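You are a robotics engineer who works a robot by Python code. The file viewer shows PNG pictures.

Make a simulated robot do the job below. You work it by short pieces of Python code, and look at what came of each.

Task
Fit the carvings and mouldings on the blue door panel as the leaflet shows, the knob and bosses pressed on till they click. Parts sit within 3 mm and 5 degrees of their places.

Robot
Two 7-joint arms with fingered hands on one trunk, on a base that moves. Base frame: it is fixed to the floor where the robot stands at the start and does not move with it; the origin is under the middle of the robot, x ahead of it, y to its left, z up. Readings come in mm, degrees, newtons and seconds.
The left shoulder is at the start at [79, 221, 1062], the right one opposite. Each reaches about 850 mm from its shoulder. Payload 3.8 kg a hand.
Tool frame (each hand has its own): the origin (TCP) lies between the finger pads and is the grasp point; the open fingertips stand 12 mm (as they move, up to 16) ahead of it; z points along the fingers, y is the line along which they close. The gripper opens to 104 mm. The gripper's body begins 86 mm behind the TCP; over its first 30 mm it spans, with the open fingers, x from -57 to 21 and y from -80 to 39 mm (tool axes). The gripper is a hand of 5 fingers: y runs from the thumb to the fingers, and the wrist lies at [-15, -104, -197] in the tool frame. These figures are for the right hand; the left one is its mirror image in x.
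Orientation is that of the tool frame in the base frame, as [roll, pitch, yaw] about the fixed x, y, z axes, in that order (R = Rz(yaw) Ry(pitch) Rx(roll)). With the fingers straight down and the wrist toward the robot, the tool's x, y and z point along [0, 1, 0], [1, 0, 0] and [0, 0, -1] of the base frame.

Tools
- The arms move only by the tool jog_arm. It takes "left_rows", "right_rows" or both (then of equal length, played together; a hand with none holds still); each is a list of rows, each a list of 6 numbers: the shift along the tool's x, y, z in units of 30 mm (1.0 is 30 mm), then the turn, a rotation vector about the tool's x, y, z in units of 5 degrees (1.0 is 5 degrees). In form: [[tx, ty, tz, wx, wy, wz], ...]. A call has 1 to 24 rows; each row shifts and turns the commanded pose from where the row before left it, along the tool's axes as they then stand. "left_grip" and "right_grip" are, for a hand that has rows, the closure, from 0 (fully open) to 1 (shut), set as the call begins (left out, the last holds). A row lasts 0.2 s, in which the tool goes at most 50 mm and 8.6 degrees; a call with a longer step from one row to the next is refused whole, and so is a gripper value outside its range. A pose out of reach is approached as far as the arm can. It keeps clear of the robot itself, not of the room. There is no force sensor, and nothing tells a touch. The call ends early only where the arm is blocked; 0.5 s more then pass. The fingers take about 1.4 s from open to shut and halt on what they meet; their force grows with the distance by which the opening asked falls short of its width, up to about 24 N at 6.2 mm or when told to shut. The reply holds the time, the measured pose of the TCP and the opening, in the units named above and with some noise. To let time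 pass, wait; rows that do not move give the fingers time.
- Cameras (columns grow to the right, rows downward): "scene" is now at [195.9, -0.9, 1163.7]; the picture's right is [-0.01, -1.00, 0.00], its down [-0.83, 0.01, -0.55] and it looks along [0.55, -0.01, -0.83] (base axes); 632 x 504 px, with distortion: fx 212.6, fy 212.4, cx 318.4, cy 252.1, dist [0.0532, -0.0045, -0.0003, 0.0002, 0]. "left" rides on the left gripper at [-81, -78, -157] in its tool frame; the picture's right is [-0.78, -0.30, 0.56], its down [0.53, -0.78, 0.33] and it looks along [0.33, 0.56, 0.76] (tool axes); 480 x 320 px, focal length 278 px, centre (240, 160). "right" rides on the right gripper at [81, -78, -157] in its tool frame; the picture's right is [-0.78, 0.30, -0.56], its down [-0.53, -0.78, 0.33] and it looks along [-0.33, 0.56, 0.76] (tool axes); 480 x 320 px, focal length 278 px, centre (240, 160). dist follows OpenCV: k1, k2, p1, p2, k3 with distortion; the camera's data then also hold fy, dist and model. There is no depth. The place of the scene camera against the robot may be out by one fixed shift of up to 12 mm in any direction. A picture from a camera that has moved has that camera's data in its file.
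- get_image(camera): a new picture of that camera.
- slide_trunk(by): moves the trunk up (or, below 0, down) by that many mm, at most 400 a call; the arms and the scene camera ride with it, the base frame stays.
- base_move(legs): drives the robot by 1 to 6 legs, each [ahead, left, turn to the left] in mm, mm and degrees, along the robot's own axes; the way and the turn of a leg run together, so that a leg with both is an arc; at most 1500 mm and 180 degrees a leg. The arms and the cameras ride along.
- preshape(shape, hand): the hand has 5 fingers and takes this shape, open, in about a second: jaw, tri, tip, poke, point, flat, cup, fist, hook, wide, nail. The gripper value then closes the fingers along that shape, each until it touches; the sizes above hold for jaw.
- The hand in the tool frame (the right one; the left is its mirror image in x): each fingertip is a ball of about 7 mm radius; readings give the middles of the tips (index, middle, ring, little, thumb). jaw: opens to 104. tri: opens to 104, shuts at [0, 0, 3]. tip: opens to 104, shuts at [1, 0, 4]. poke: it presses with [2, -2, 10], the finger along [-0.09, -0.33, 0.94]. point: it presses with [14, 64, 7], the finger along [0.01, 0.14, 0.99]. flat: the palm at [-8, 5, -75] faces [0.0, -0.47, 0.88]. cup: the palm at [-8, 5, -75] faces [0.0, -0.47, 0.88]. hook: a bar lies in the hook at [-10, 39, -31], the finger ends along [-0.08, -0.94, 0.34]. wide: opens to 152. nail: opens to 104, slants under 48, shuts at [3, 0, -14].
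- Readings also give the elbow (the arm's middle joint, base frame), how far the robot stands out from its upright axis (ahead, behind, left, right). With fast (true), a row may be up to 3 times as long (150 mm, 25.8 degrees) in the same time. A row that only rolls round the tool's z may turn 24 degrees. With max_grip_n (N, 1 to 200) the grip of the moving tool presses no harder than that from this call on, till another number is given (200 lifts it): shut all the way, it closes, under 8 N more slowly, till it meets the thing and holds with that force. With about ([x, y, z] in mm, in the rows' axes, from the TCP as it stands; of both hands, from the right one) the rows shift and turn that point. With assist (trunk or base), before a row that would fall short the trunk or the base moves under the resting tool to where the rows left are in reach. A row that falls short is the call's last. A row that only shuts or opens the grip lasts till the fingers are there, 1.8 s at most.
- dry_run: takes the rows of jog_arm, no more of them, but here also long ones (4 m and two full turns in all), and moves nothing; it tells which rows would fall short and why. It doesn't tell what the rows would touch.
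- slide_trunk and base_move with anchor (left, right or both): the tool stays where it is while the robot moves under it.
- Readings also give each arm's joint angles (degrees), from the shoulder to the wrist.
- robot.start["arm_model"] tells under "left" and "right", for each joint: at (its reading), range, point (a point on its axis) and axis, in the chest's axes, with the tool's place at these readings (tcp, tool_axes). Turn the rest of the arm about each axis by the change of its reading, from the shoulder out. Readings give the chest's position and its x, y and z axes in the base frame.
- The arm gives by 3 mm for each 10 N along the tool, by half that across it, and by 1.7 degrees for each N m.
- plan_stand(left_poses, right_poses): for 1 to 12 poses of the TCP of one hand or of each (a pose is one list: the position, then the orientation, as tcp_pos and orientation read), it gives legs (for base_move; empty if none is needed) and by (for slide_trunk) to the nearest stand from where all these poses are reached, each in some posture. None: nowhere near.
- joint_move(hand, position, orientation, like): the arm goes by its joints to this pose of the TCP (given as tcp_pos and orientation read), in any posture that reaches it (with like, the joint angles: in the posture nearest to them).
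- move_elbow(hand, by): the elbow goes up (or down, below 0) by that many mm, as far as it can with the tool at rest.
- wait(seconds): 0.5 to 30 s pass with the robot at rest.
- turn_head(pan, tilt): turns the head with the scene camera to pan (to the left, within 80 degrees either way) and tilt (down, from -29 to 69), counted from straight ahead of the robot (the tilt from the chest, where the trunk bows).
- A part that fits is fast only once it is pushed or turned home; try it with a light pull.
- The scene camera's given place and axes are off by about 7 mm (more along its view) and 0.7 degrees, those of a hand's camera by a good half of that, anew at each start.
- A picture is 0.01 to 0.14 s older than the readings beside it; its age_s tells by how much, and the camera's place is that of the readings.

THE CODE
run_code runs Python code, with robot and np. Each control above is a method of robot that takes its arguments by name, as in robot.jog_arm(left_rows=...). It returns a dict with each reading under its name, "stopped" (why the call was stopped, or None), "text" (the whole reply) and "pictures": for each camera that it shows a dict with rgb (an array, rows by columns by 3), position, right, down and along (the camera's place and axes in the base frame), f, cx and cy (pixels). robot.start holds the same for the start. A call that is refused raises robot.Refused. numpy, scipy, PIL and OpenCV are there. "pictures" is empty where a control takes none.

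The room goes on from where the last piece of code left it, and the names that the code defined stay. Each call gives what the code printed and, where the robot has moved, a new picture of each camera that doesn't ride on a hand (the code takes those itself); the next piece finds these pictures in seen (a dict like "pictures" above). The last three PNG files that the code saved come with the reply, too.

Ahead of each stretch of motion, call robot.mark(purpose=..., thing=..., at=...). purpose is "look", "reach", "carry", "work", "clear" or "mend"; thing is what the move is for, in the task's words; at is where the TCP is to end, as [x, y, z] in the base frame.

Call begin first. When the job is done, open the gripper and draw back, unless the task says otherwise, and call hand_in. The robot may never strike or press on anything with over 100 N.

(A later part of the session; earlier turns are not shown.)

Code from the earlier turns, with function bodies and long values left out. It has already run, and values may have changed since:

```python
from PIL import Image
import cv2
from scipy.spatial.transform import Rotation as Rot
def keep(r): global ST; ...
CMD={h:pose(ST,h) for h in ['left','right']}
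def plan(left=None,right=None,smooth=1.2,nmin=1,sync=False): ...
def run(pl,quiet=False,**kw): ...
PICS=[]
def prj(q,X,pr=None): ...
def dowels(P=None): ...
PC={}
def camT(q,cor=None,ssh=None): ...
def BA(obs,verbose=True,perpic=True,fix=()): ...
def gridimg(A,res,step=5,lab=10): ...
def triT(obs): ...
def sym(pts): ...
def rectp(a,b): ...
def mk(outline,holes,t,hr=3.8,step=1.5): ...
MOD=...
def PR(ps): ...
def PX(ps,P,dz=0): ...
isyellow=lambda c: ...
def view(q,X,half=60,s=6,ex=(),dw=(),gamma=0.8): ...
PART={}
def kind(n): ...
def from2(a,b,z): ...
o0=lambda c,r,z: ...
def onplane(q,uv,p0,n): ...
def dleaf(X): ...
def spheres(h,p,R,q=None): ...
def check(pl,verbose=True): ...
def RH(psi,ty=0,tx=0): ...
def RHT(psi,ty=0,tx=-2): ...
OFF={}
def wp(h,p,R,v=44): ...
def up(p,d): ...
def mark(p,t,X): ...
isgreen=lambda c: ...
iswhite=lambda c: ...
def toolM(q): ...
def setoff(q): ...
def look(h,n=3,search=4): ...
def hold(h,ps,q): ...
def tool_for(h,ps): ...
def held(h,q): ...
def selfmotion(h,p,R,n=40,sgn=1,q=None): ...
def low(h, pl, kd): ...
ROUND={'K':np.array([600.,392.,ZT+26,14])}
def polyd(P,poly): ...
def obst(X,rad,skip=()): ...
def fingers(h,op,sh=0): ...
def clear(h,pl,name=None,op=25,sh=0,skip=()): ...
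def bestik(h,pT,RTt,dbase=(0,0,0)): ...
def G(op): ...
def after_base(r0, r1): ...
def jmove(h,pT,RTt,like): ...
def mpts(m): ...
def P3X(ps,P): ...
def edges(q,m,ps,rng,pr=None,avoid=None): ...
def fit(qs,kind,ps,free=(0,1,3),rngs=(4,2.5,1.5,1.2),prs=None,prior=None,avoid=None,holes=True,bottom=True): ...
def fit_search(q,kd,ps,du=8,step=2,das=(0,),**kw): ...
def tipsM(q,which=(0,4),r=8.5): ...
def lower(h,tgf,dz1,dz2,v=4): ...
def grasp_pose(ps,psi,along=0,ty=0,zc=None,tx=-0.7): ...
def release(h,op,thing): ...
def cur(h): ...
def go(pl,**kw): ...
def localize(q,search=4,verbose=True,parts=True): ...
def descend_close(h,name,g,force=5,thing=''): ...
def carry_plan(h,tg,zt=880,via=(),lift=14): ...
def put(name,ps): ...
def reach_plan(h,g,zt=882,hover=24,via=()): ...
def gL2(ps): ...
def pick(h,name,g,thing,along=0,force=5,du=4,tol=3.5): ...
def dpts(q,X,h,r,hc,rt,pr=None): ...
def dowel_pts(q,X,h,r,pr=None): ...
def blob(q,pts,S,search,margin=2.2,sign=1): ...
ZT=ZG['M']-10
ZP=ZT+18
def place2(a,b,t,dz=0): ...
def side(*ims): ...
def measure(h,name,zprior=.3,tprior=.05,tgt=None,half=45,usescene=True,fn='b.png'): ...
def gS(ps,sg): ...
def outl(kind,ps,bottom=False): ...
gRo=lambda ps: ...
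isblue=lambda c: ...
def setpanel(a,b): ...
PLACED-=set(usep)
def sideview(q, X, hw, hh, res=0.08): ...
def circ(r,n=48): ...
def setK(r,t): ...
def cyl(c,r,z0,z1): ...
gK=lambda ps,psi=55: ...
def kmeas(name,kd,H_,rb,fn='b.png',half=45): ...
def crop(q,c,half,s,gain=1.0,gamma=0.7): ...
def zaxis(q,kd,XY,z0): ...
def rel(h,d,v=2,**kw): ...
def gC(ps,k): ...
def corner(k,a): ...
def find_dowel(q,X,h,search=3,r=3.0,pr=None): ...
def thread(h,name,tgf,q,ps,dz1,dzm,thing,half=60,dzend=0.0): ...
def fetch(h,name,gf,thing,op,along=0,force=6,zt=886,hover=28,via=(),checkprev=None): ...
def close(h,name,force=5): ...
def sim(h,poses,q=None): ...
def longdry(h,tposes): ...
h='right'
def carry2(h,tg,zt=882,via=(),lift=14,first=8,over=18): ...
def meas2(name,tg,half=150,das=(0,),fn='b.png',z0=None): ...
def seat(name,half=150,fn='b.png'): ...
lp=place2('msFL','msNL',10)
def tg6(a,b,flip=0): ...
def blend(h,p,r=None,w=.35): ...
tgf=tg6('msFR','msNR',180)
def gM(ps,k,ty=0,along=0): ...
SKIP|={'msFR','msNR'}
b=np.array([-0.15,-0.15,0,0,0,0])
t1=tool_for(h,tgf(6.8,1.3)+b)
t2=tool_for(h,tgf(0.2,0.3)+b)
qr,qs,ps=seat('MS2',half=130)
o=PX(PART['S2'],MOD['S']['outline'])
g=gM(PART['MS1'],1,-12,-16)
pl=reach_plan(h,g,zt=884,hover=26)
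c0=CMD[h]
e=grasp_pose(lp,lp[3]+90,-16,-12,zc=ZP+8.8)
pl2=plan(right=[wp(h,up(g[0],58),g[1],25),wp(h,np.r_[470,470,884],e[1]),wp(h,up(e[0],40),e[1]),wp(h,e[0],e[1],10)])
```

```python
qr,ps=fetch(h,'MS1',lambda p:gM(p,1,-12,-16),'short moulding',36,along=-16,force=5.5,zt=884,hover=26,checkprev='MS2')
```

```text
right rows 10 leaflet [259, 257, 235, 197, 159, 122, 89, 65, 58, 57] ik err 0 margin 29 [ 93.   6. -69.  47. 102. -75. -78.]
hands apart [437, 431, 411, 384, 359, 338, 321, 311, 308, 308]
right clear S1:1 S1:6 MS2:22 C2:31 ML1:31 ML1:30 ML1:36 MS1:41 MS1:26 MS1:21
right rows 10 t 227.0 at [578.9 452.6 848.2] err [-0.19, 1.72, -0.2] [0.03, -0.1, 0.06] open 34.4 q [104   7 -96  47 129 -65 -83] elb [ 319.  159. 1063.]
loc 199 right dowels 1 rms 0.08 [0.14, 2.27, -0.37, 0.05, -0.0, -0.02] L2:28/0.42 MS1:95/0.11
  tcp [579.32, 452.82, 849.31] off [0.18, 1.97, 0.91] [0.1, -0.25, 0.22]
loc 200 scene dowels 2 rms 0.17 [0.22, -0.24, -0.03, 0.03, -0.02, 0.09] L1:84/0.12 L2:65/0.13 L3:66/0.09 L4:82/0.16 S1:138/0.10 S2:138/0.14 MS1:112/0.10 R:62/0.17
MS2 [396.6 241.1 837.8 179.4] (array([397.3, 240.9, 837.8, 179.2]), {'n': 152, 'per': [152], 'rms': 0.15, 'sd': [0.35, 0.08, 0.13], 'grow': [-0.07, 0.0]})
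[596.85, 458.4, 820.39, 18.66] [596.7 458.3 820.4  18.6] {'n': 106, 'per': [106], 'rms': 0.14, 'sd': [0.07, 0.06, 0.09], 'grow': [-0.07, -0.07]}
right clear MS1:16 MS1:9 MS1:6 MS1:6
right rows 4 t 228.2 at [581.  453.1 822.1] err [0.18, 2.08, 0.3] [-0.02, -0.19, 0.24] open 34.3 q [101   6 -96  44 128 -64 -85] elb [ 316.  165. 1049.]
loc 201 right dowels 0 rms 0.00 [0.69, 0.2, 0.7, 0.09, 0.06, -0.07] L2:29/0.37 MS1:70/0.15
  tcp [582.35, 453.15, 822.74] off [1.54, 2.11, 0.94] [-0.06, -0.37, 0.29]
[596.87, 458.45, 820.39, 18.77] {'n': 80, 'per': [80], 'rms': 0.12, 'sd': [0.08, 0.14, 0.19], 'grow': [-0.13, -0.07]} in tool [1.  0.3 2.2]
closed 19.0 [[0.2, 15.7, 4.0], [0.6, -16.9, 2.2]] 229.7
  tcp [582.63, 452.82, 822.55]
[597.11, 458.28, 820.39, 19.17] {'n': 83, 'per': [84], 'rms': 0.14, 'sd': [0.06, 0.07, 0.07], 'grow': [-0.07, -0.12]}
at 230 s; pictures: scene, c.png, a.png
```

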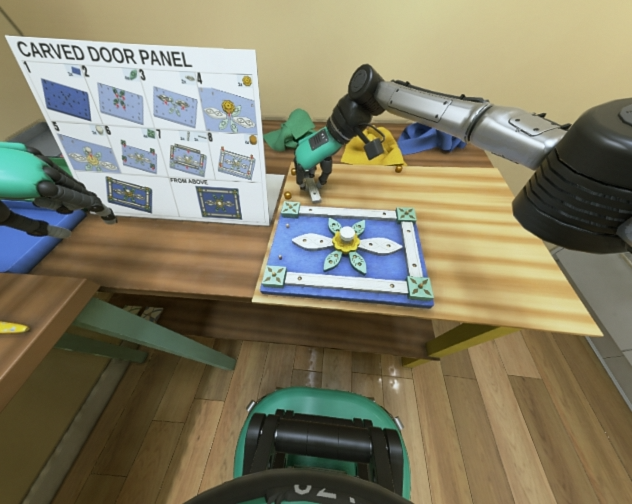

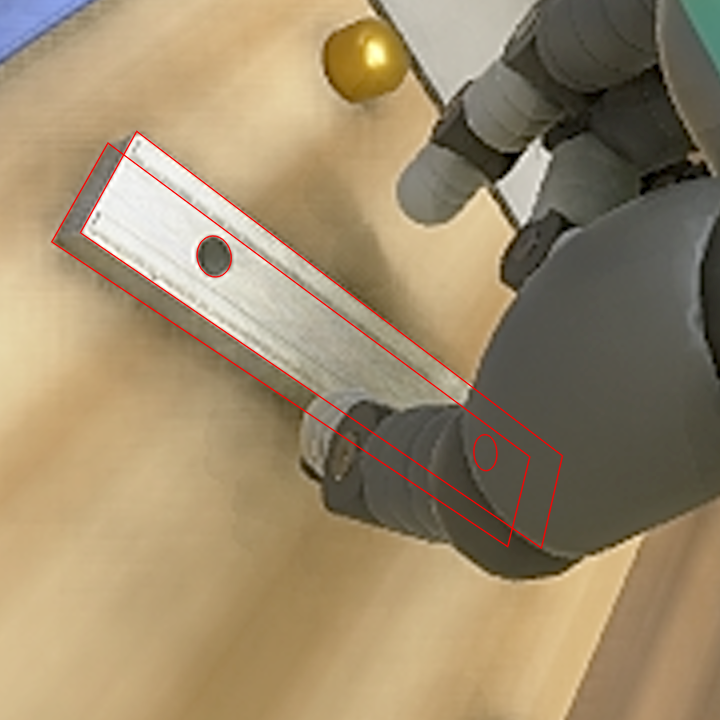

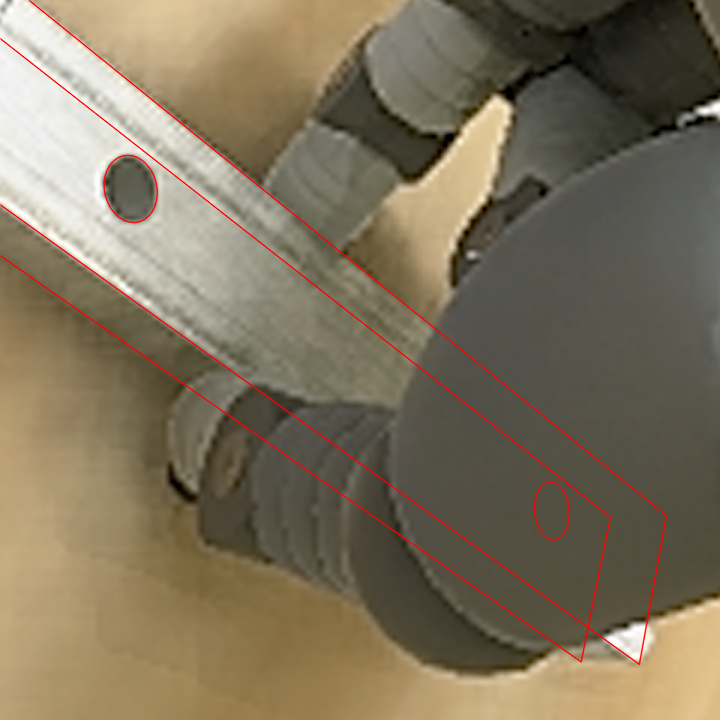

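```python
tgf=tg6('msFL','msNL',0)
OFF[h]=(np.array([1.4,2.1,0.3]),Rot.from_rotvec(np.radians([0,-.2,.15])).as_matrix())
pT,RT_=tool_for(h,tgf(23))
pl,pT=carry2(h,tgf(23),zt=886,via=[(np.r_[470,468,886],RT_)]);check(pl);clear(h,pl,'MS1',op=19,sh=-1)
mark('carry','short moulding',tool_for(h,tgf(0))[0])
go(pl);SKIP|={'msFL','msNL'}
def meas3(name,tg,half=130,tilts=(0,2,4),das=(0,),fn='b.png'):
    q=look(h);s=look('scene');pr=held(h,q);kd=kind(name);av=tipsM(q);best=None
    for tl in tilts:
      for a in das:
        st=pr+[0,0,0,a,0,tl]
        p_,inf=fit([q,s],kd,st,free=range(6),rngs=(4,3,2,1.5,1.2),prior=[.01,.01,.1,.01,.05,.02],avoid=av)
        if best is None or inf['n']>best[1]['n']+3: best=(p_,inf)
    p_,inf=best;Hh=np.c_[MOD[kd]['holes'],[-10,-10]];t6=np.r_[tg[:4],0,0]
    print('tips',np.array(ST[h+'_fingertips'])[[0,4]].tolist(),ST[h+'_opening']);print('pred',pr.round(2).tolist());print('meas',p_.round(2).tolist(),inf['n'],inf['per'],inf['rms'],inf['sd']);print('targ',np.round(tg,2).tolist())
    print('hole errors',(P3X(p_,Hh)-P3X(t6,Hh)).round(2).tolist())
    side(view(q,p_[:3],half,3,outl(kd,p_,True),gamma=.6),view(s,p_[:3],65,6,outl(kd,p_,True),gamma=.7)).save(fn)
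    return q,s,p_
qr,qs,ps=meas3('MS1',tgf(0))
for n_ in ('C3','C1'): print(n_,fit([qr,qs],'C',PART[n_],avoid=tipsM(qr),holes=False,rngs=(2,1.5,1.2)),PART[n_])
```

```text
right rows 12 leaflet [62, 60, 53, 46, 33, 37, 49, 68, 90, 90, 86, 85] ik err 0 margin 30 [ 91.  27. -79. 112.  74. -60.  -7.]
hands apart [310, 308, 305, 296, 272, 246, 223, 201, 186, 186, 188, 188]
right clear B2:11 B2:10 B2:11 B2:28 C1:32 cFL:26 cFL:24 cFL:24 cFL:23 cFL:21 C1:12 C3:9
right rows 12 t 232.4 at [382.3 490.5 863.3] err [0.9, 2.0, 0.05] [-0.07, -0.06, 0.22] open 14.6 q [ 132   20 -119  112  101  -26   -6] elb [ 280.   91. 1190.]
loc 203 right dowels 0 rms 0.00 [0.49, 1.5, -0.5, -0.08, 0.02, -0.03] S2:88/0.18
  tcp [382.53, 489.92, 864.48] off [1.16, 1.43, 1.23] [-0.09, -0.09, 0.2]
loc 204 scene dowels 0 rms 0.00 [0.04, -0.1, -0.27, 0.03, 0.0, 0.04] L1:84/0.15 L2:59/0.18 L3:68/0.15 L4:82/0.14 S1:137/0.14 S2:37/0.22 R:61/0.24
tips [[-0.1, 17.1, 5.2], [0.6, -16.9, 2.2]] 14.6
pred [397.99, 490.24, 862.29, -0.31, -0.09, 0.11]
meas [398.51, 490.46, 861.01, -0.67, -2.63, 3.24] 185 [112, 78] 0.14 [0.26, 0.22, 0.36, 0.14, 0.41, 0.18]
targ [398.24, 490.9, 838.39, -0.36, 0.0, 0.0]
hole errors [[-0.37, -1.15, 20.35], [-0.23, -0.62, 24.93]]
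C3 (array([313.4, 492. , 842.4,  90.3]), {'n': 201, 'per': [107, 94], 'rms': 0.13, 'sd': [0.03, 0.03, 0.13], 'grow': [0.27, 0.0, -0.01, 0.0]}) [313.4 491.5 842.4  90.2]
C1 (array([484.6, 490.2, 842.4,  -0.9]), {'n': 60, 'per': [61, 1], 'rms': 0.16, 'sd': [0.14, 0.11, 0.38], 'grow': [0.23, 0.0, 0.01, 0.0]}) [483.2 490.4 842.4  -0.4]
at 232 s; pictures: scene, b.png
```

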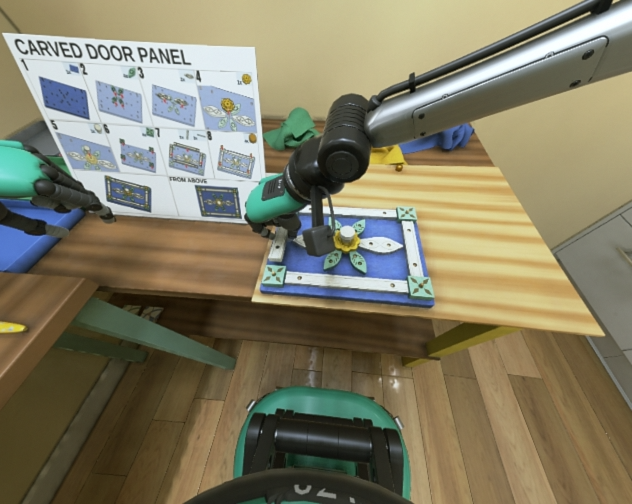

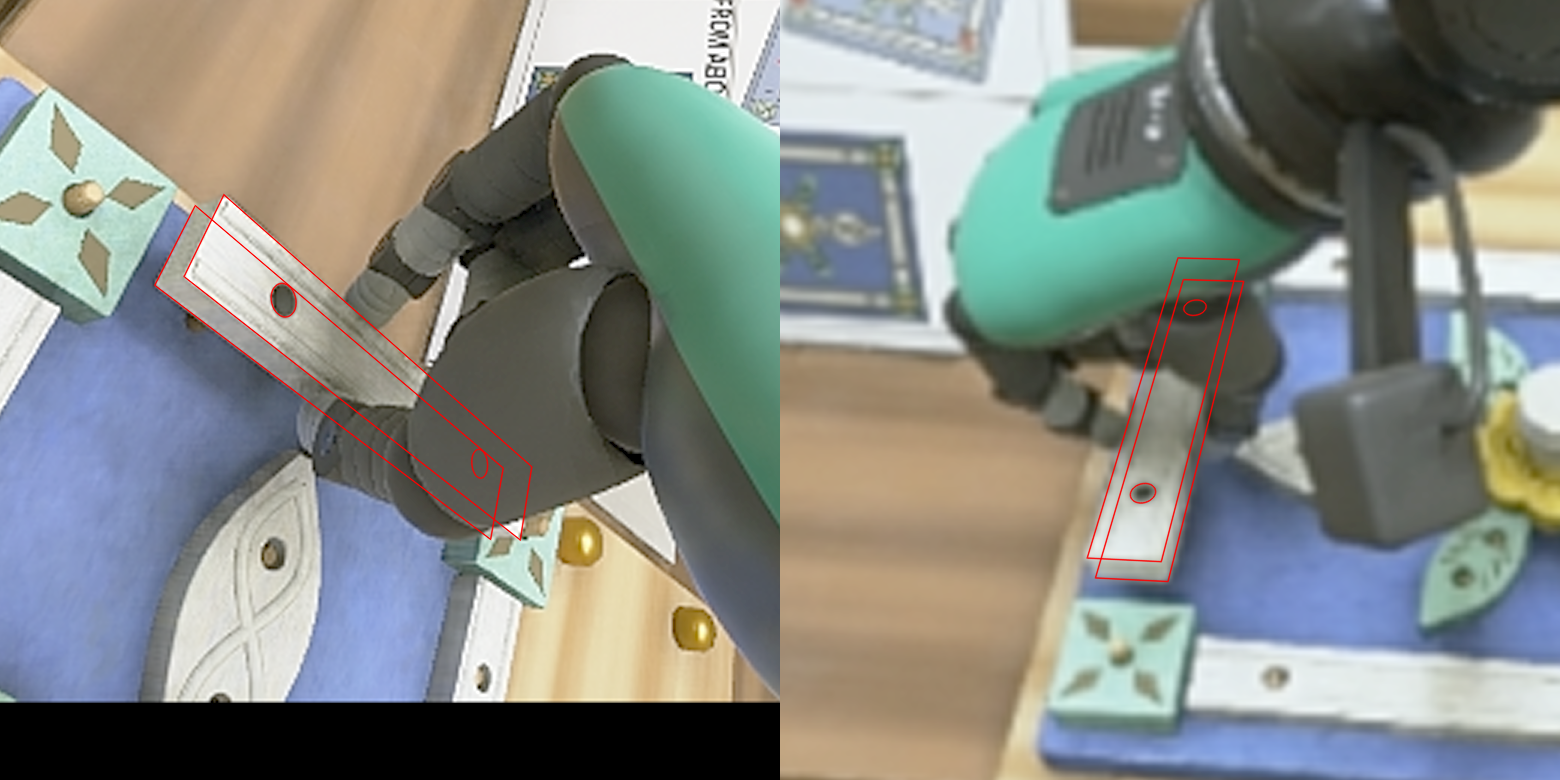

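```python
sc=[PICS[i] for i in (183,192,194,196,198,200)]
def refit(n_,ids,**kw):
    qq=[PICS[i] for i in ids];p_,inf=fit(qq,kind(n_),PART[n_],free=(0,1,3),rngs=(2,1.5,1.2),**kw);print(n_,PART[n_].round(2).tolist(),'->',p_.round(2).tolist(),inf['per'],inf['rms'],inf['sd']);return p_
for n_ in ('ML1','ML2','MS2'): PART[n_][2]=ZP+10
new={}
new['C3']=refit('C3',(183,192,194,196,198,200),holes=False,bottom=False)
new['C1']=refit('C1',(183,192,194,196,198,200),holes=False,bottom=False)
new['C1h']=refit('C1',(180,178),holes=False,bottom=False)
new['ML2']=refit('ML2',(183,192,194,196,198,200,191,193,195,197),bottom=False)
new['ML1']=refit('ML1',(183,192,194,196,198,200,180,197,195),bottom=False)
new['MS2']=refit('MS2',(197,198,200,204),bottom=False)
new['C4']=refit('C4',(183,200,204,197,195),holes=False,bottom=False)
new['C2']=refit('C2',(181,179,200,204),holes=False,bottom=False)
D=dowels()
side(view(qr,D['cNL'][0]+[0,0,18],18,16,outl('C',PART['C3'],True),dw=['cNL'],gamma=.7),view(qr,D['msNL'][0]+[0,0,4],18,16,dw=['msNL'],gamma=.5),view(qr,D['cFL'][0]+[0,0,18],24,12,outl('C',PART['C1'],True),dw=['cFL'],gamma=.7)).save('a.png')
```

```text
C3 [313.41, 491.49, 842.39, 90.23] -> [313.79, 492.11, 842.39, 90.0] [89, 90, 91, 92, 92, 89] 0.11 [0.06, 0.05, 0.24]
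C1 [483.24, 490.35, 842.39, -0.36] -> [484.04, 490.24, 842.39, -0.46] [77, 85, 89, 92, 92, 86] 0.17 [0.1, 0.08, 0.35]
C1 [483.24, 490.35, 842.39, -0.36] -> [483.43, 489.91, 842.39, -0.72] [93, 92] 0.12 [0.02, 0.02, 0.08]
ML2 [312.0, 366.27, 838.39, 89.62] -> [311.76, 365.86, 838.39, 89.62] [216, 216, 216, 216, 216, 216, 86, 72, 69, 69] 0.15 [0.03, 0.05, 0.02]
ML1 [482.58, 365.08, 838.39, -90.05] -> [482.81, 365.16, 838.39, -90.27] [216, 216, 216, 216, 212, 216, 132, 75, 74] 0.16 [0.03, 0.05, 0.02]
MS2 [396.62, 241.08, 838.39, 179.4] -> [396.56, 240.91, 838.39, 179.38] [107, 111, 183, 182] 0.18 [0.05, 0.04, 0.05]
C4 [311.14, 241.38, 842.39, -0.18] -> [311.72, 240.71, 842.39, -0.48] [93, 95, 95, 72, 72] 0.22 [0.03, 0.02, 0.09]
C2 [481.65, 240.36, 842.39, -0.36] -> [481.84, 239.59, 842.39, -0.14] [93, 93, 92, 94] 0.15 [0.12, 0.08, 0.4]
at 232 s; pictures: a.png
```

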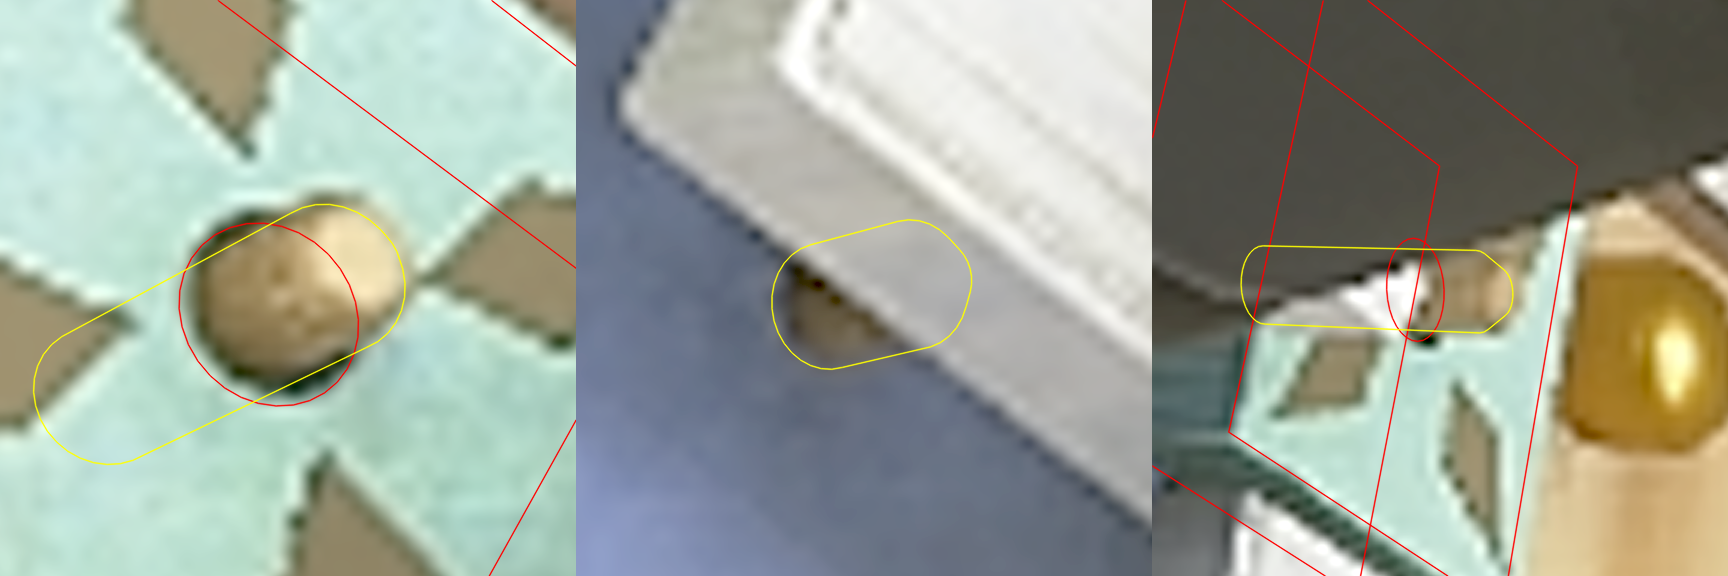

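```python
PART['C3']=np.array([313.6,492.0,842.39,90.1]);PART['C1']=np.array([483.6,490.0,842.39,-0.6])
for n_ in ('ML2','ML1','MS2','C4','C2'): PART[n_]=new[n_].copy()
PLACED-={'C3','ML2','ML1','MS2','C1'}
qr,qs,ps=meas3('MS1',tgf(0))
hold(h,np.r_[ps[:4],ps[4]*0.6,ps[5]],qr)
blend(h,[1.3,1.8,0.5],[0,-.1,0.15],w=.3)
t1=tool_for(h,tgf(19.5,2.6));t2=tool_for(h,tgf(7.0,2.6))
pl=plan(right=[wp(h,*t1,2.2),wp(h,*t2,4)],smooth=0.6);clear(h,pl,None,op=19,sh=0,skip=('MS1','panel'))
```

```text
loc 205 right dowels 0 rms 0.00 [0.63, 1.65, 0.56, -0.09, -0.07, -0.01] S2:85/0.23 C1:55/0.13 C3:109/0.15
  tcp [383.04, 490.33, 863.63] off [1.67, 1.84, 0.38] [-0.13, -0.02, 0.2]
loc 206 scene dowels 0 rms 0.00 [0.02, -0.25, -0.29, 0.01, 0.02, 0.02] L1:85/0.16 L2:57/0.21 L3:67/0.13 L4:81/0.15 S1:137/0.13 S2:36/0.20 MS2:183/0.15 ML1:175/0.19 ML2:216/0.20 C3:109/0.12 R:59/0.24
tips [[-0.1, 17.1, 5.2], [0.6, -16.9, 2.2]] 14.6
pred [398.5, 490.64, 861.42, -0.31, -0.13, 0.18]
meas [398.74, 490.63, 860.57, -0.6, -2.69, 3.41] 186 [112, 79] 0.14 [0.27, 0.23, 0.38, 0.15, 0.43, 0.19]
targ [398.24, 490.9, 838.39, -0.36, 0.0, 0.0]
hole errors [[-0.18, -0.95, 19.8], [-0.03, -0.51, 24.62]]
right clear S2:16 S2:13 S2:11 S2:8 S2:6 S2:5
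at 232 s; pictures: b.png
```

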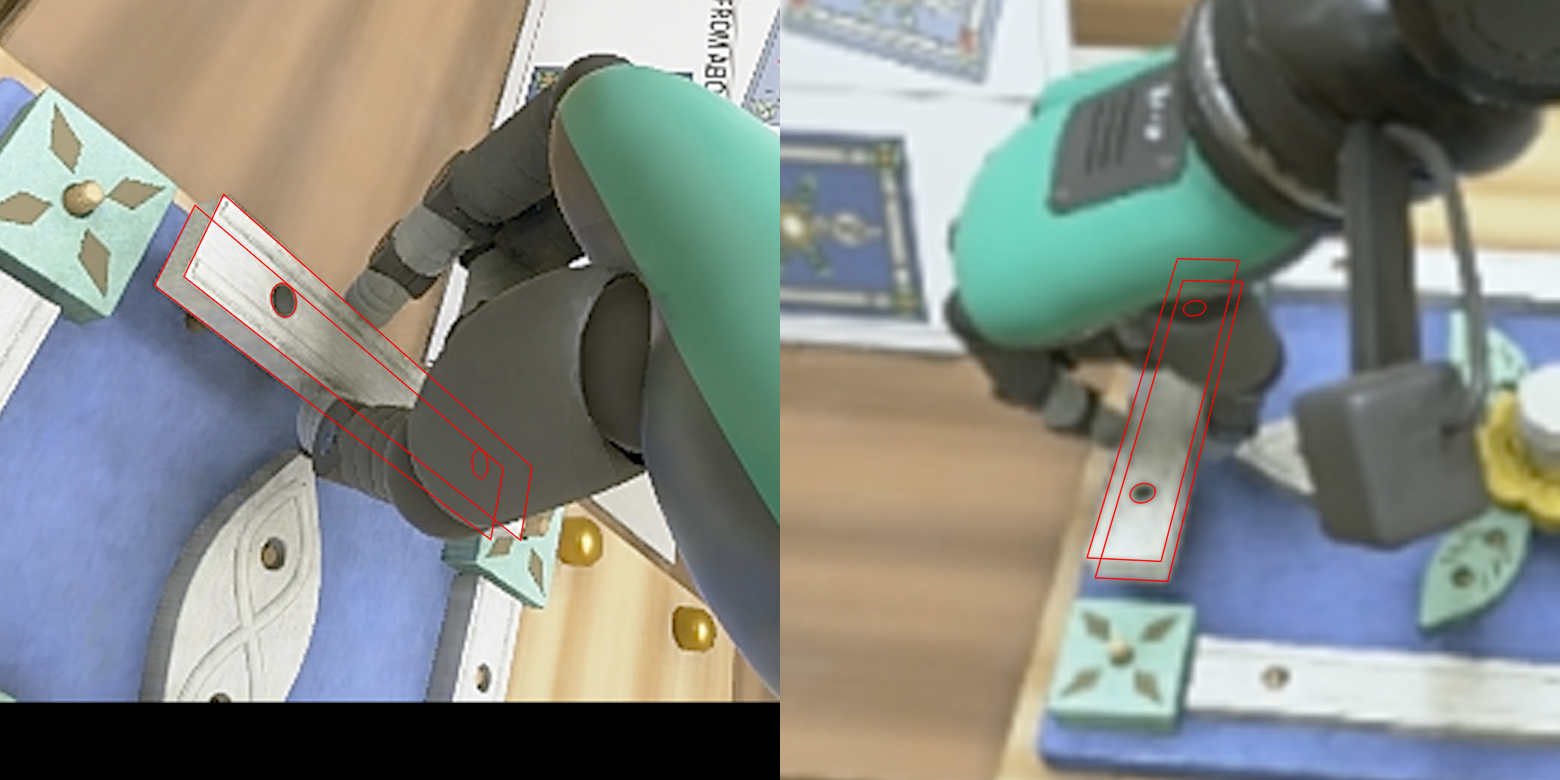

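```python
b=np.array([0,0.15,0,0,0,0])
t1=tool_for(h,tgf(19.5,2.6)+b);t2=tool_for(h,tgf(7.0,2.6)+b)
run(plan(right=[wp(h,*t1,2.2),wp(h,*t2,4)],smooth=0.6))
qr,qs,ps=meas3('MS1',tgf(0),tilts=(0,-2),das=(0,1.5,-1.5))
```

```text
right rows 6 t 233.9 at [382.4 490.  847.7] err [0.95, 1.2, -0.1] [-0.08, 0.01, -0.15] open 14.5 q [ 133   19 -122  113   96  -21   -1] elb [ 283.   96. 1191.]
loc 207 right dowels 0 rms 0.00 [0.83, 0.05, 0.54, -0.03, -0.03, 0.01] S2:74/0.18 C1:73/0.13 C3:108/0.14
  tcp [382.6, 491.09, 847.42] off [1.2, 2.31, -0.38] [-0.19, 0.09, -0.04]
loc 208 scene dowels 0 rms 0.00 [0.13, -0.24, -0.14, 0.02, 0.02, 0.02] L1:84/0.15 L2:59/0.18 L3:65/0.12 L4:16/0.31 S1:138/0.12 S2:56/0.14 MS2:183/0.15 ML1:140/0.17 ML2:216/0.19 C3:110/0.12 R:44/0.19
tips [[-0.1, 17.1, 5.2], [0.6, -16.9, 2.2]] 14.5
pred [398.33, 491.46, 844.56, -0.6, -0.1, 2.73]
meas [398.17, 491.56, 844.88, -0.27, -0.7, 2.99] 164 [97, 73] 0.22 [0.31, 0.27, 0.42, 0.21, 0.5, 0.22]
targ [398.24, 490.9, 838.39, -0.36, 0.0, 0.0]
hole errors [[-0.64, 0.6, 4.39], [-0.53, 0.49, 8.62]]
at 234 s; pictures: scene, b.png
```

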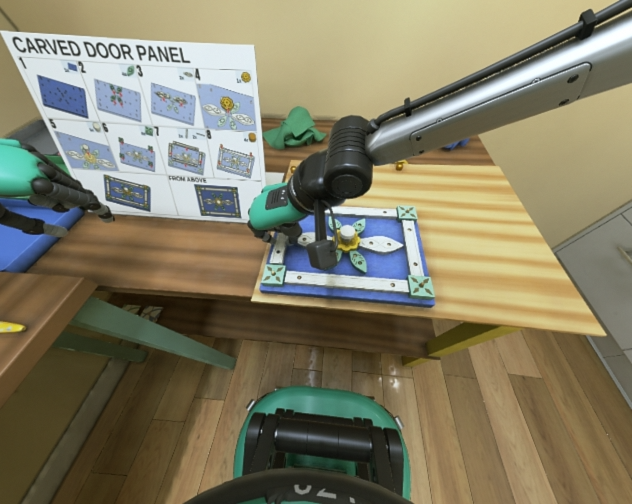

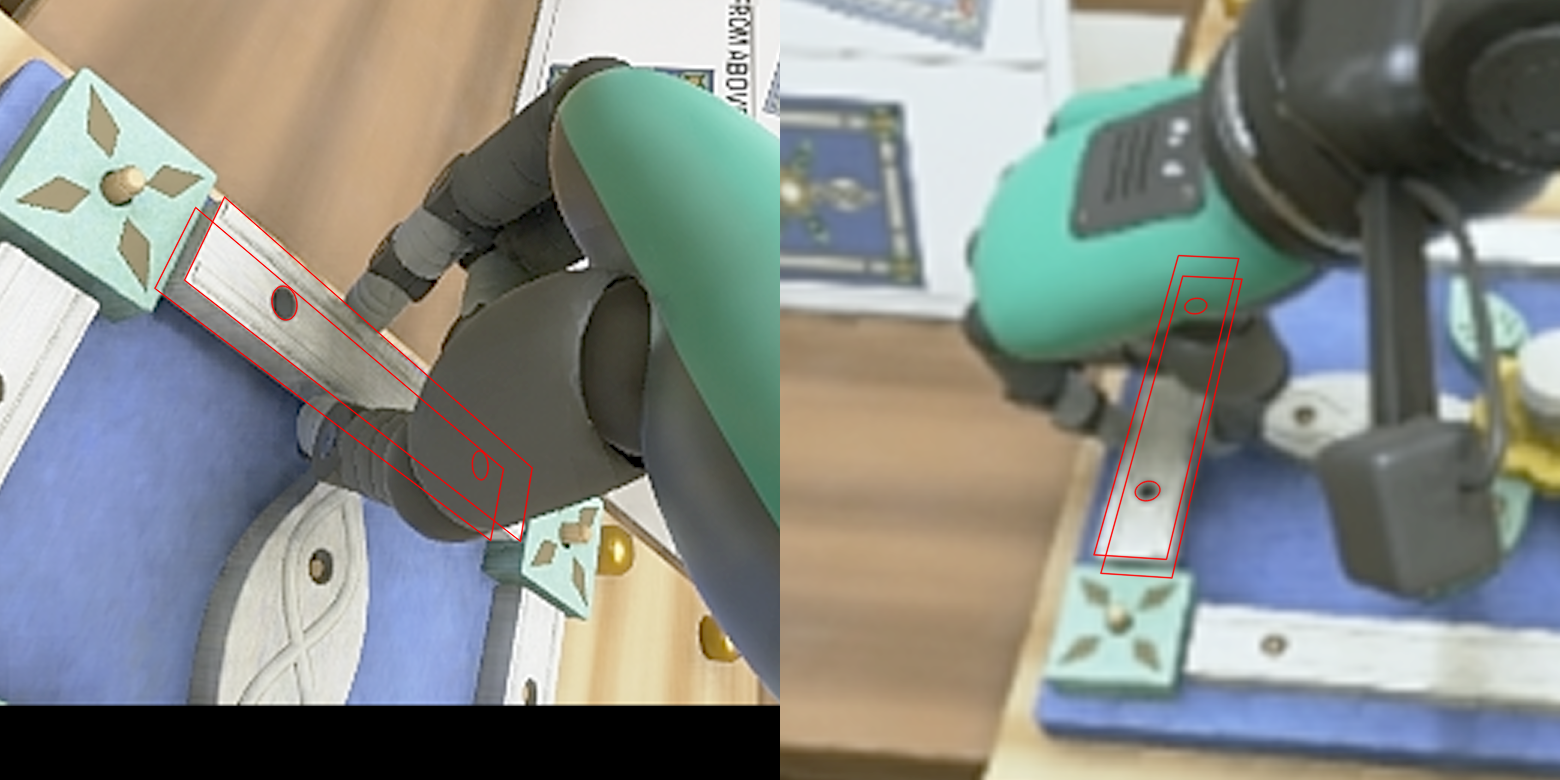

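```python
hold(h,np.r_[ps[:4],0,ps[5]],qr)
t1=tool_for(h,tgf(5.8,2.6));t2=tool_for(h,tgf(0.3,0.4))
run(plan(right=[wp(h,*t1,1.2),wp(h,*t2,3)],smooth=0.6))
qr,qs,ps=meas3('MS1',tgf(0),tilts=(0,-2,2),das=(0,))
```

```text
right rows 4 t 235.2 at [382.1 491.6 841.5] err [0.64, 3.44, 0.6] [0.27, -0.11, 0.05] open 14.5 q [ 136   17 -125  115   86  -18    9] elb [ 278.  104. 1199.]
loc 209 right dowels 0 rms 0.00 [0.45, 1.48, 0.13, -0.1, -0.06, -0.02] S2:69/0.23 C1:70/0.16 C3:107/0.16
  tcp [382.42, 490.79, 841.23] off [0.98, 2.64, 0.33] [0.06, 0.01, 0.09]
loc 210 scene dowels 0 rms 0.00 [0.09, -0.15, -0.16, 0.02, 0.02, 0.02] L1:84/0.12 L2:60/0.15 L3:65/0.13 L4:25/0.30 S1:137/0.14 S2:70/0.12 MS2:183/0.16 ML1:104/0.15 ML2:198/0.20 C3:106/0.14 R:47/0.16
tips [[-0.1, 17.1, 5.2], [0.6, -16.9, 2.2]] 14.5
pred [398.09, 491.28, 839.43, -0.23, 0.25, 0.32]
meas [398.46, 493.02, 836.33, 1.51, -0.94, 3.33] 119 [75, 45] 0.19 [0.51, 0.42, 0.65, 0.45, 0.69, 0.6]
targ [398.24, 490.9, 838.39, -0.36, 0.0, 0.0]
hole errors [[-0.44, 3.25, -4.41], [-0.28, 0.63, 0.31]]
at 235 s; pictures: scene, b.png
```

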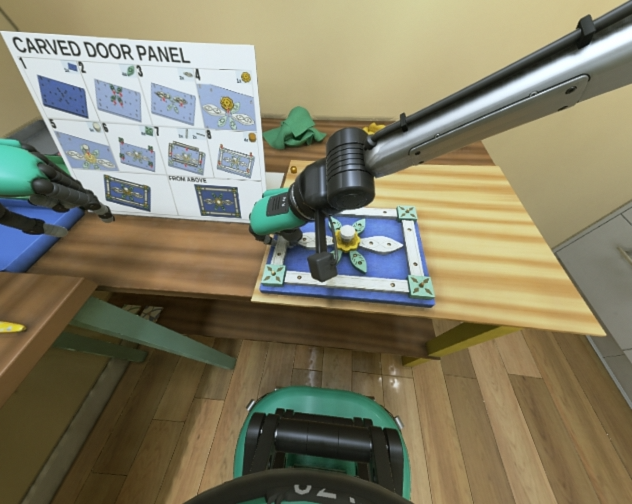

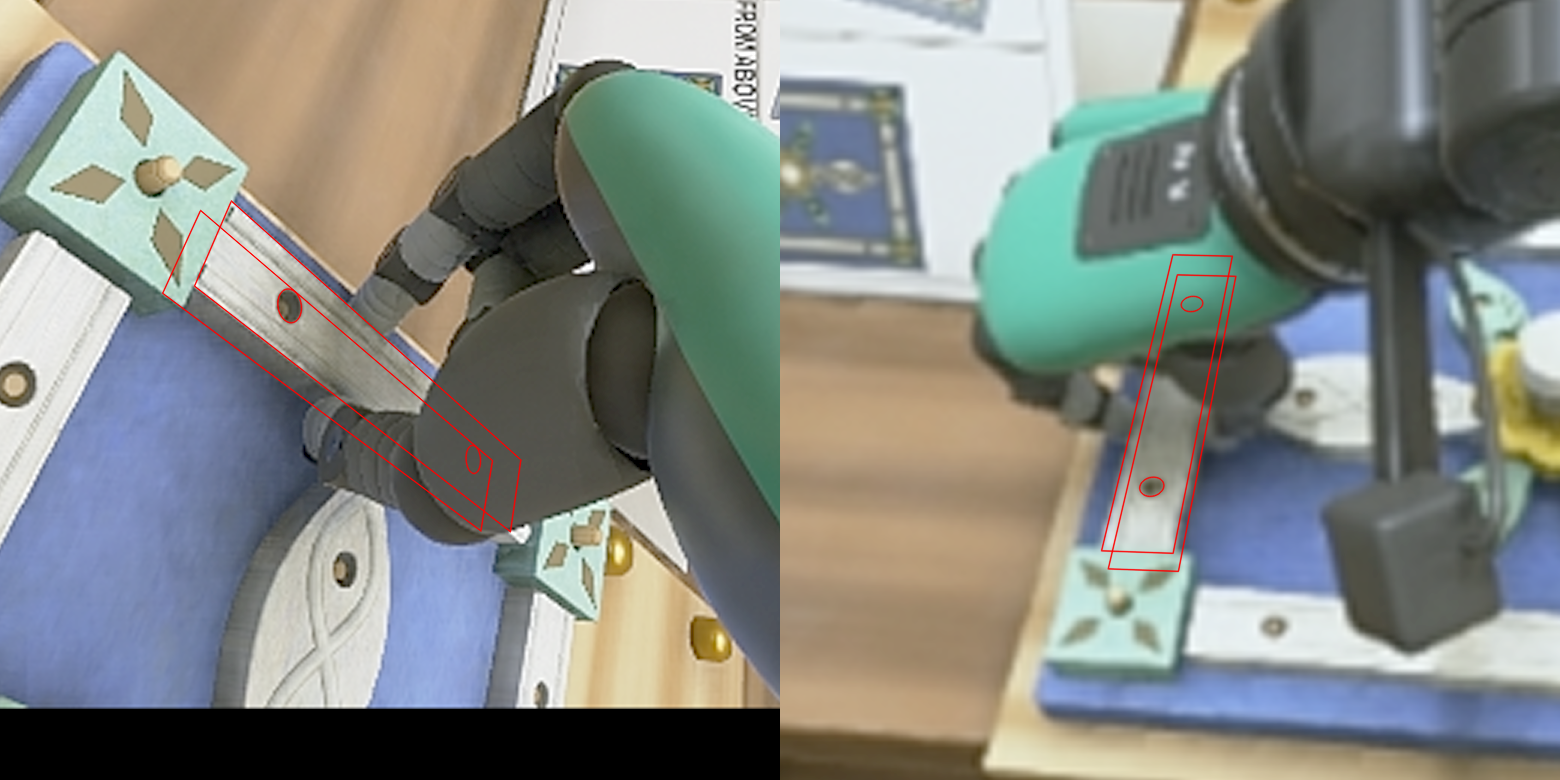

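```python
t0=tgf(0.5)
p_,inf=fit([qr],'MS',t0,free=(0,1,3),rngs=(1.5,1.2),avoid=tipsM(qr));print(p_.round(2).tolist(),inf)
Image.fromarray(view(qr,t0[:3],110,4,outl('MS',t0,True),gamma=.6)).save('a.png')
assert inf['n']>70 and np.abs(p_[:2]-t0[:2]).max()<1
put('MS1',tgf(0));release(h,29,'short moulding')
q=look(h);p_,inf=fit([q],'MS',tgf(0),free=(0,1,3),rngs=(1.5,1.2),avoid=tipsM(q));print(p_.round(2).tolist(),inf)
Image.fromarray(view(q,t0[:3],110,4,outl('MS',tgf(0),True),gamma=.6)).save('b.png')
```

```text
[398.27, 491.2, 838.89, -0.82, 0.0, 0.0] {'n': 73, 'per': [74], 'rms': 0.17, 'sd': [0.1, 0.07, 0.08], 'grow': [-0.16, -0.26]}
open 33.7 236.7
loc 211 right dowels 0 rms 0.00 [0.02, 1.42, 0.81, -0.11, 0.04, 0.01] S2:55/0.38 C1:52/0.13 C3:109/0.11
  tcp [382.7, 491.28, 840.64] off [1.26, 3.13, -0.26] [0.1, -0.03, 0.02]
[398.32, 491.35, 838.39, -0.69, 0.0, 0.0] {'n': 82, 'per': [86], 'rms': 0.17, 'sd': [0.09, 0.07, 0.09], 'grow': [-0.22, -0.05]}
at 237 s; pictures: scene, a.png, b.png
```

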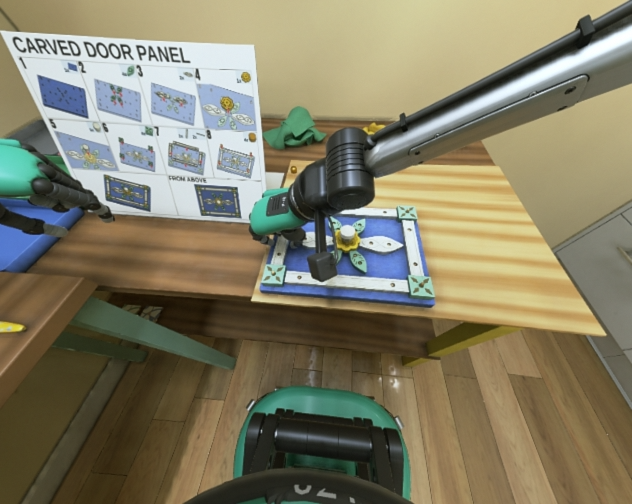

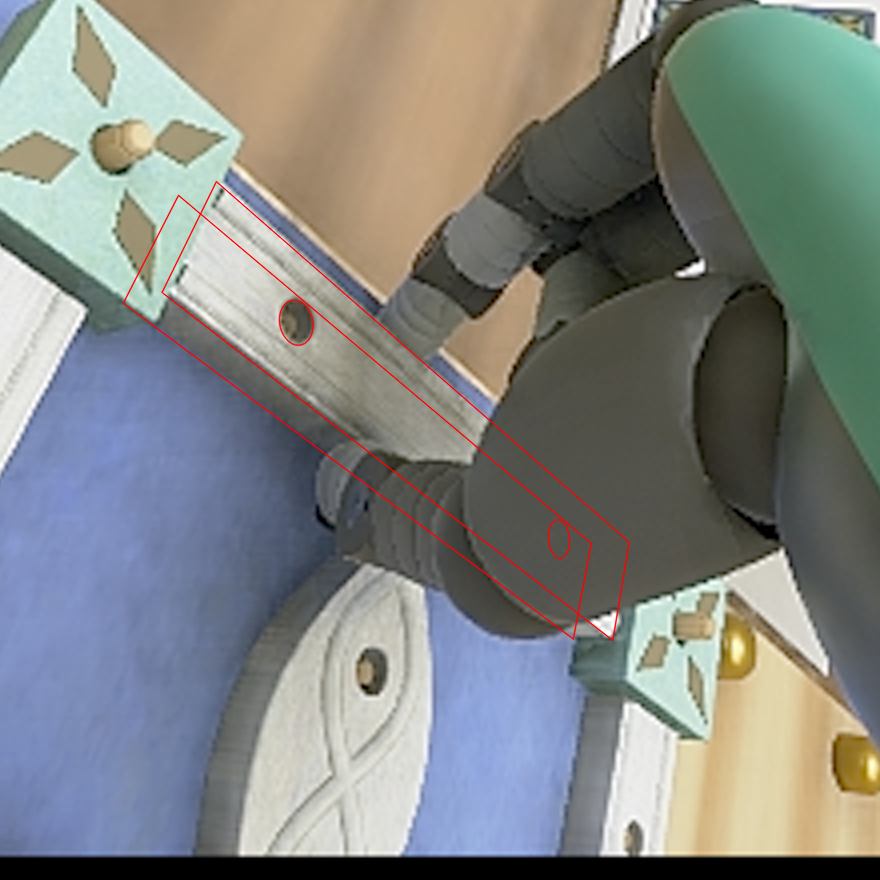

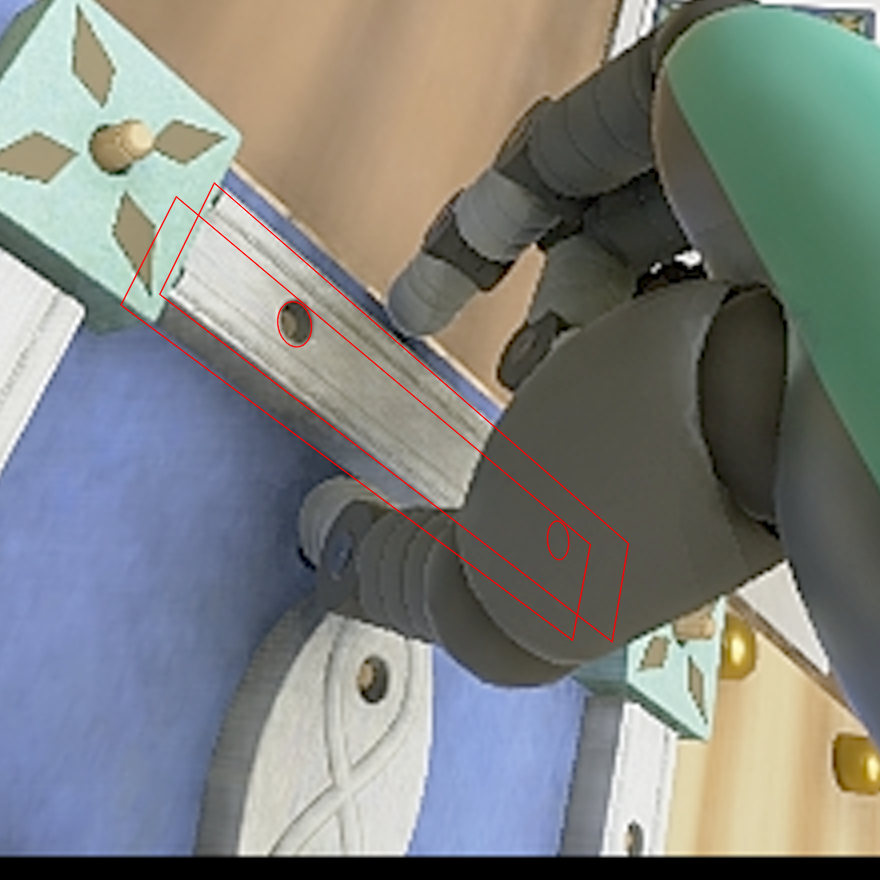

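```python
PART['MS1']=p_[:4].copy()
print(ROUND)
ims=[]
for n_,c in ROUND.items():
    row=[]
    cand=[]
    for q in PICS:
        if q['cam']!='right' or q['id'] not in PC: continue
        X=np.r_[c[:2],ZT+7];p,R=camT(q);uv=prj(q,X);d=np.linalg.norm(X-p)
        if (X-p)@R[:,2]>0 and 15<uv[0]<465 and 15<uv[1]<305:
            x,y=uv.round().astype(int);px=q['rgb'][y-3:y+4,x-3:x+4].reshape(-1,3).mean(0)
            if px[0]>1.8*px[2] and px[0]>70: cand.append((round(d),q['id'],round(np.degrees(np.arcsin((p[2]-X[2])/d)))))
    print(n_,sorted(cand))
```

```text
{'B1': array([552. , 507.4, 826.1,   9. ]), 'B2': array([646.5, 508.1, 826.1,   9. ]), 'B3': array([683. , 426.3, 826.1,   9. ]), 'B4': array([674.5, 224.8, 826.1,   9. ])}
B1 [(226, 87, 51), (226, 88, 51), (231, 201, 40), (231, 202, 40), (245, 178, 48), (245, 180, 48), (247, 85, 55), (247, 108, 49), (250, 176, 49), (250, 199, 44), (257, 106, 51), (261, 174, 51), (267, 102, 52), (268, 104, 52), (303, 67, 38), (308, 65, 40), (314, 69, 47), (346, 207, 29), (346, 209, 27), (346, 211, 27), (352, 37, 32), (354, 205, 32), (355, 35, 34), (355, 203, 32), (381, 94, 34), (381, 96, 34), (381, 97, 34), (383, 91, 35), (383, 93, 35), (388, 89, 36), (452, 197, 25), (453, 195, 25), (457, 193, 25), (463, 191, 27), (510, 141, 21), (510, 143, 21), (574, 25, 25), (588, 172, 17), (588, 173, 17), (597, 170, 19), (670, 8, 19), (676, 10, 14), (676, 12, 14), (676, 19, 14), (676, 22, 14), (681, 23, 21)]
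B2 [(216, 100, 51), (217, 101, 51), (240, 98, 56), (264, 87, 42), (264, 88, 42), (282, 85, 46), (330, 102, 40), (331, 104, 40), (383, 69, 37), (418, 37, 26), (421, 35, 28), (427, 207, 23), (428, 211, 21), (429, 209, 22), (433, 205, 26), (434, 203, 26), (453, 94, 28), (453, 96, 28), (453, 97, 28), (455, 91, 29), (455, 93, 29), (505, 197, 22), (506, 195, 22), (509, 193, 23), (574, 141, 19), (574, 143, 19), (614, 172, 16), (614, 173, 16), (623, 170, 18), (625, 25, 22), (709, 8, 18), (720, 19, 13), (720, 22, 13), (724, 23, 19)]
B3 [(218, 100, 50), (218, 101, 50), (241, 98, 55), (253, 51, 49), (278, 85, 47), (338, 178, 33), (339, 180, 33), (342, 176, 34), (350, 174, 36), (366, 108, 30), (373, 106, 32), (381, 102, 34), (381, 104, 34), (409, 69, 34), (424, 67, 26), (426, 65, 28), (556, 172, 18), (556, 173, 18), (566, 170, 20), (614, 135, 16), (614, 136, 16), (622, 133, 18), (663, 8, 19), (674, 22, 14), (675, 10, 14), (675, 12, 14), (675, 19, 14), (682, 23, 20)]
B4 [(191, 41, 62), (191, 42, 62), (202, 112, 57), (203, 113, 57), (218, 39, 65), (224, 110, 60), (243, 73, 44), (243, 74, 44), (254, 51, 49), (263, 71, 47), (290, 186, 36), (290, 187, 36), (306, 98, 40), (346, 118, 32), (355, 116, 35), (363, 114, 36), (433, 59, 26), (439, 122, 23), (439, 123, 23), (440, 55, 27), (440, 57, 27), (451, 120, 26), (457, 135, 22), (457, 136, 22), (498, 67, 22), (502, 65, 23), (530, 19, 18), (530, 22, 18), (531, 10, 18), (531, 12, 18), (543, 2, 55), (549, 6, 54)]
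at 237 s; pictures: none, as the robot has not moved
```

```python
sel={'B1':(87,201,178,199,67,197),'B2':(100,98,87,104,207,197),'B3':(100,98,51,178,67,172),'B4':(41,112,73,186,122,135)}
rows=[]
for n_,ids in sel.items():
    c=ROUND[n_];r_=[]
    for i in ids:
        q=PICS[i];X=np.r_[c[:2],ZT+7];d=np.linalg.norm(X-camT(q)[0]);half=int(round(278*17/d))+2
        A=view(q,X,half,12,cyl(c,9,ZT,ZT+13),gamma=.8);r_.append(cv2.resize(A,(280,280),interpolation=cv2.INTER_AREA))
    rows.append(np.hstack(r_))
Image.fromarray(np.vstack(rows)).save('a.png')
```

```text
at 237 s; pictures: a.png
```

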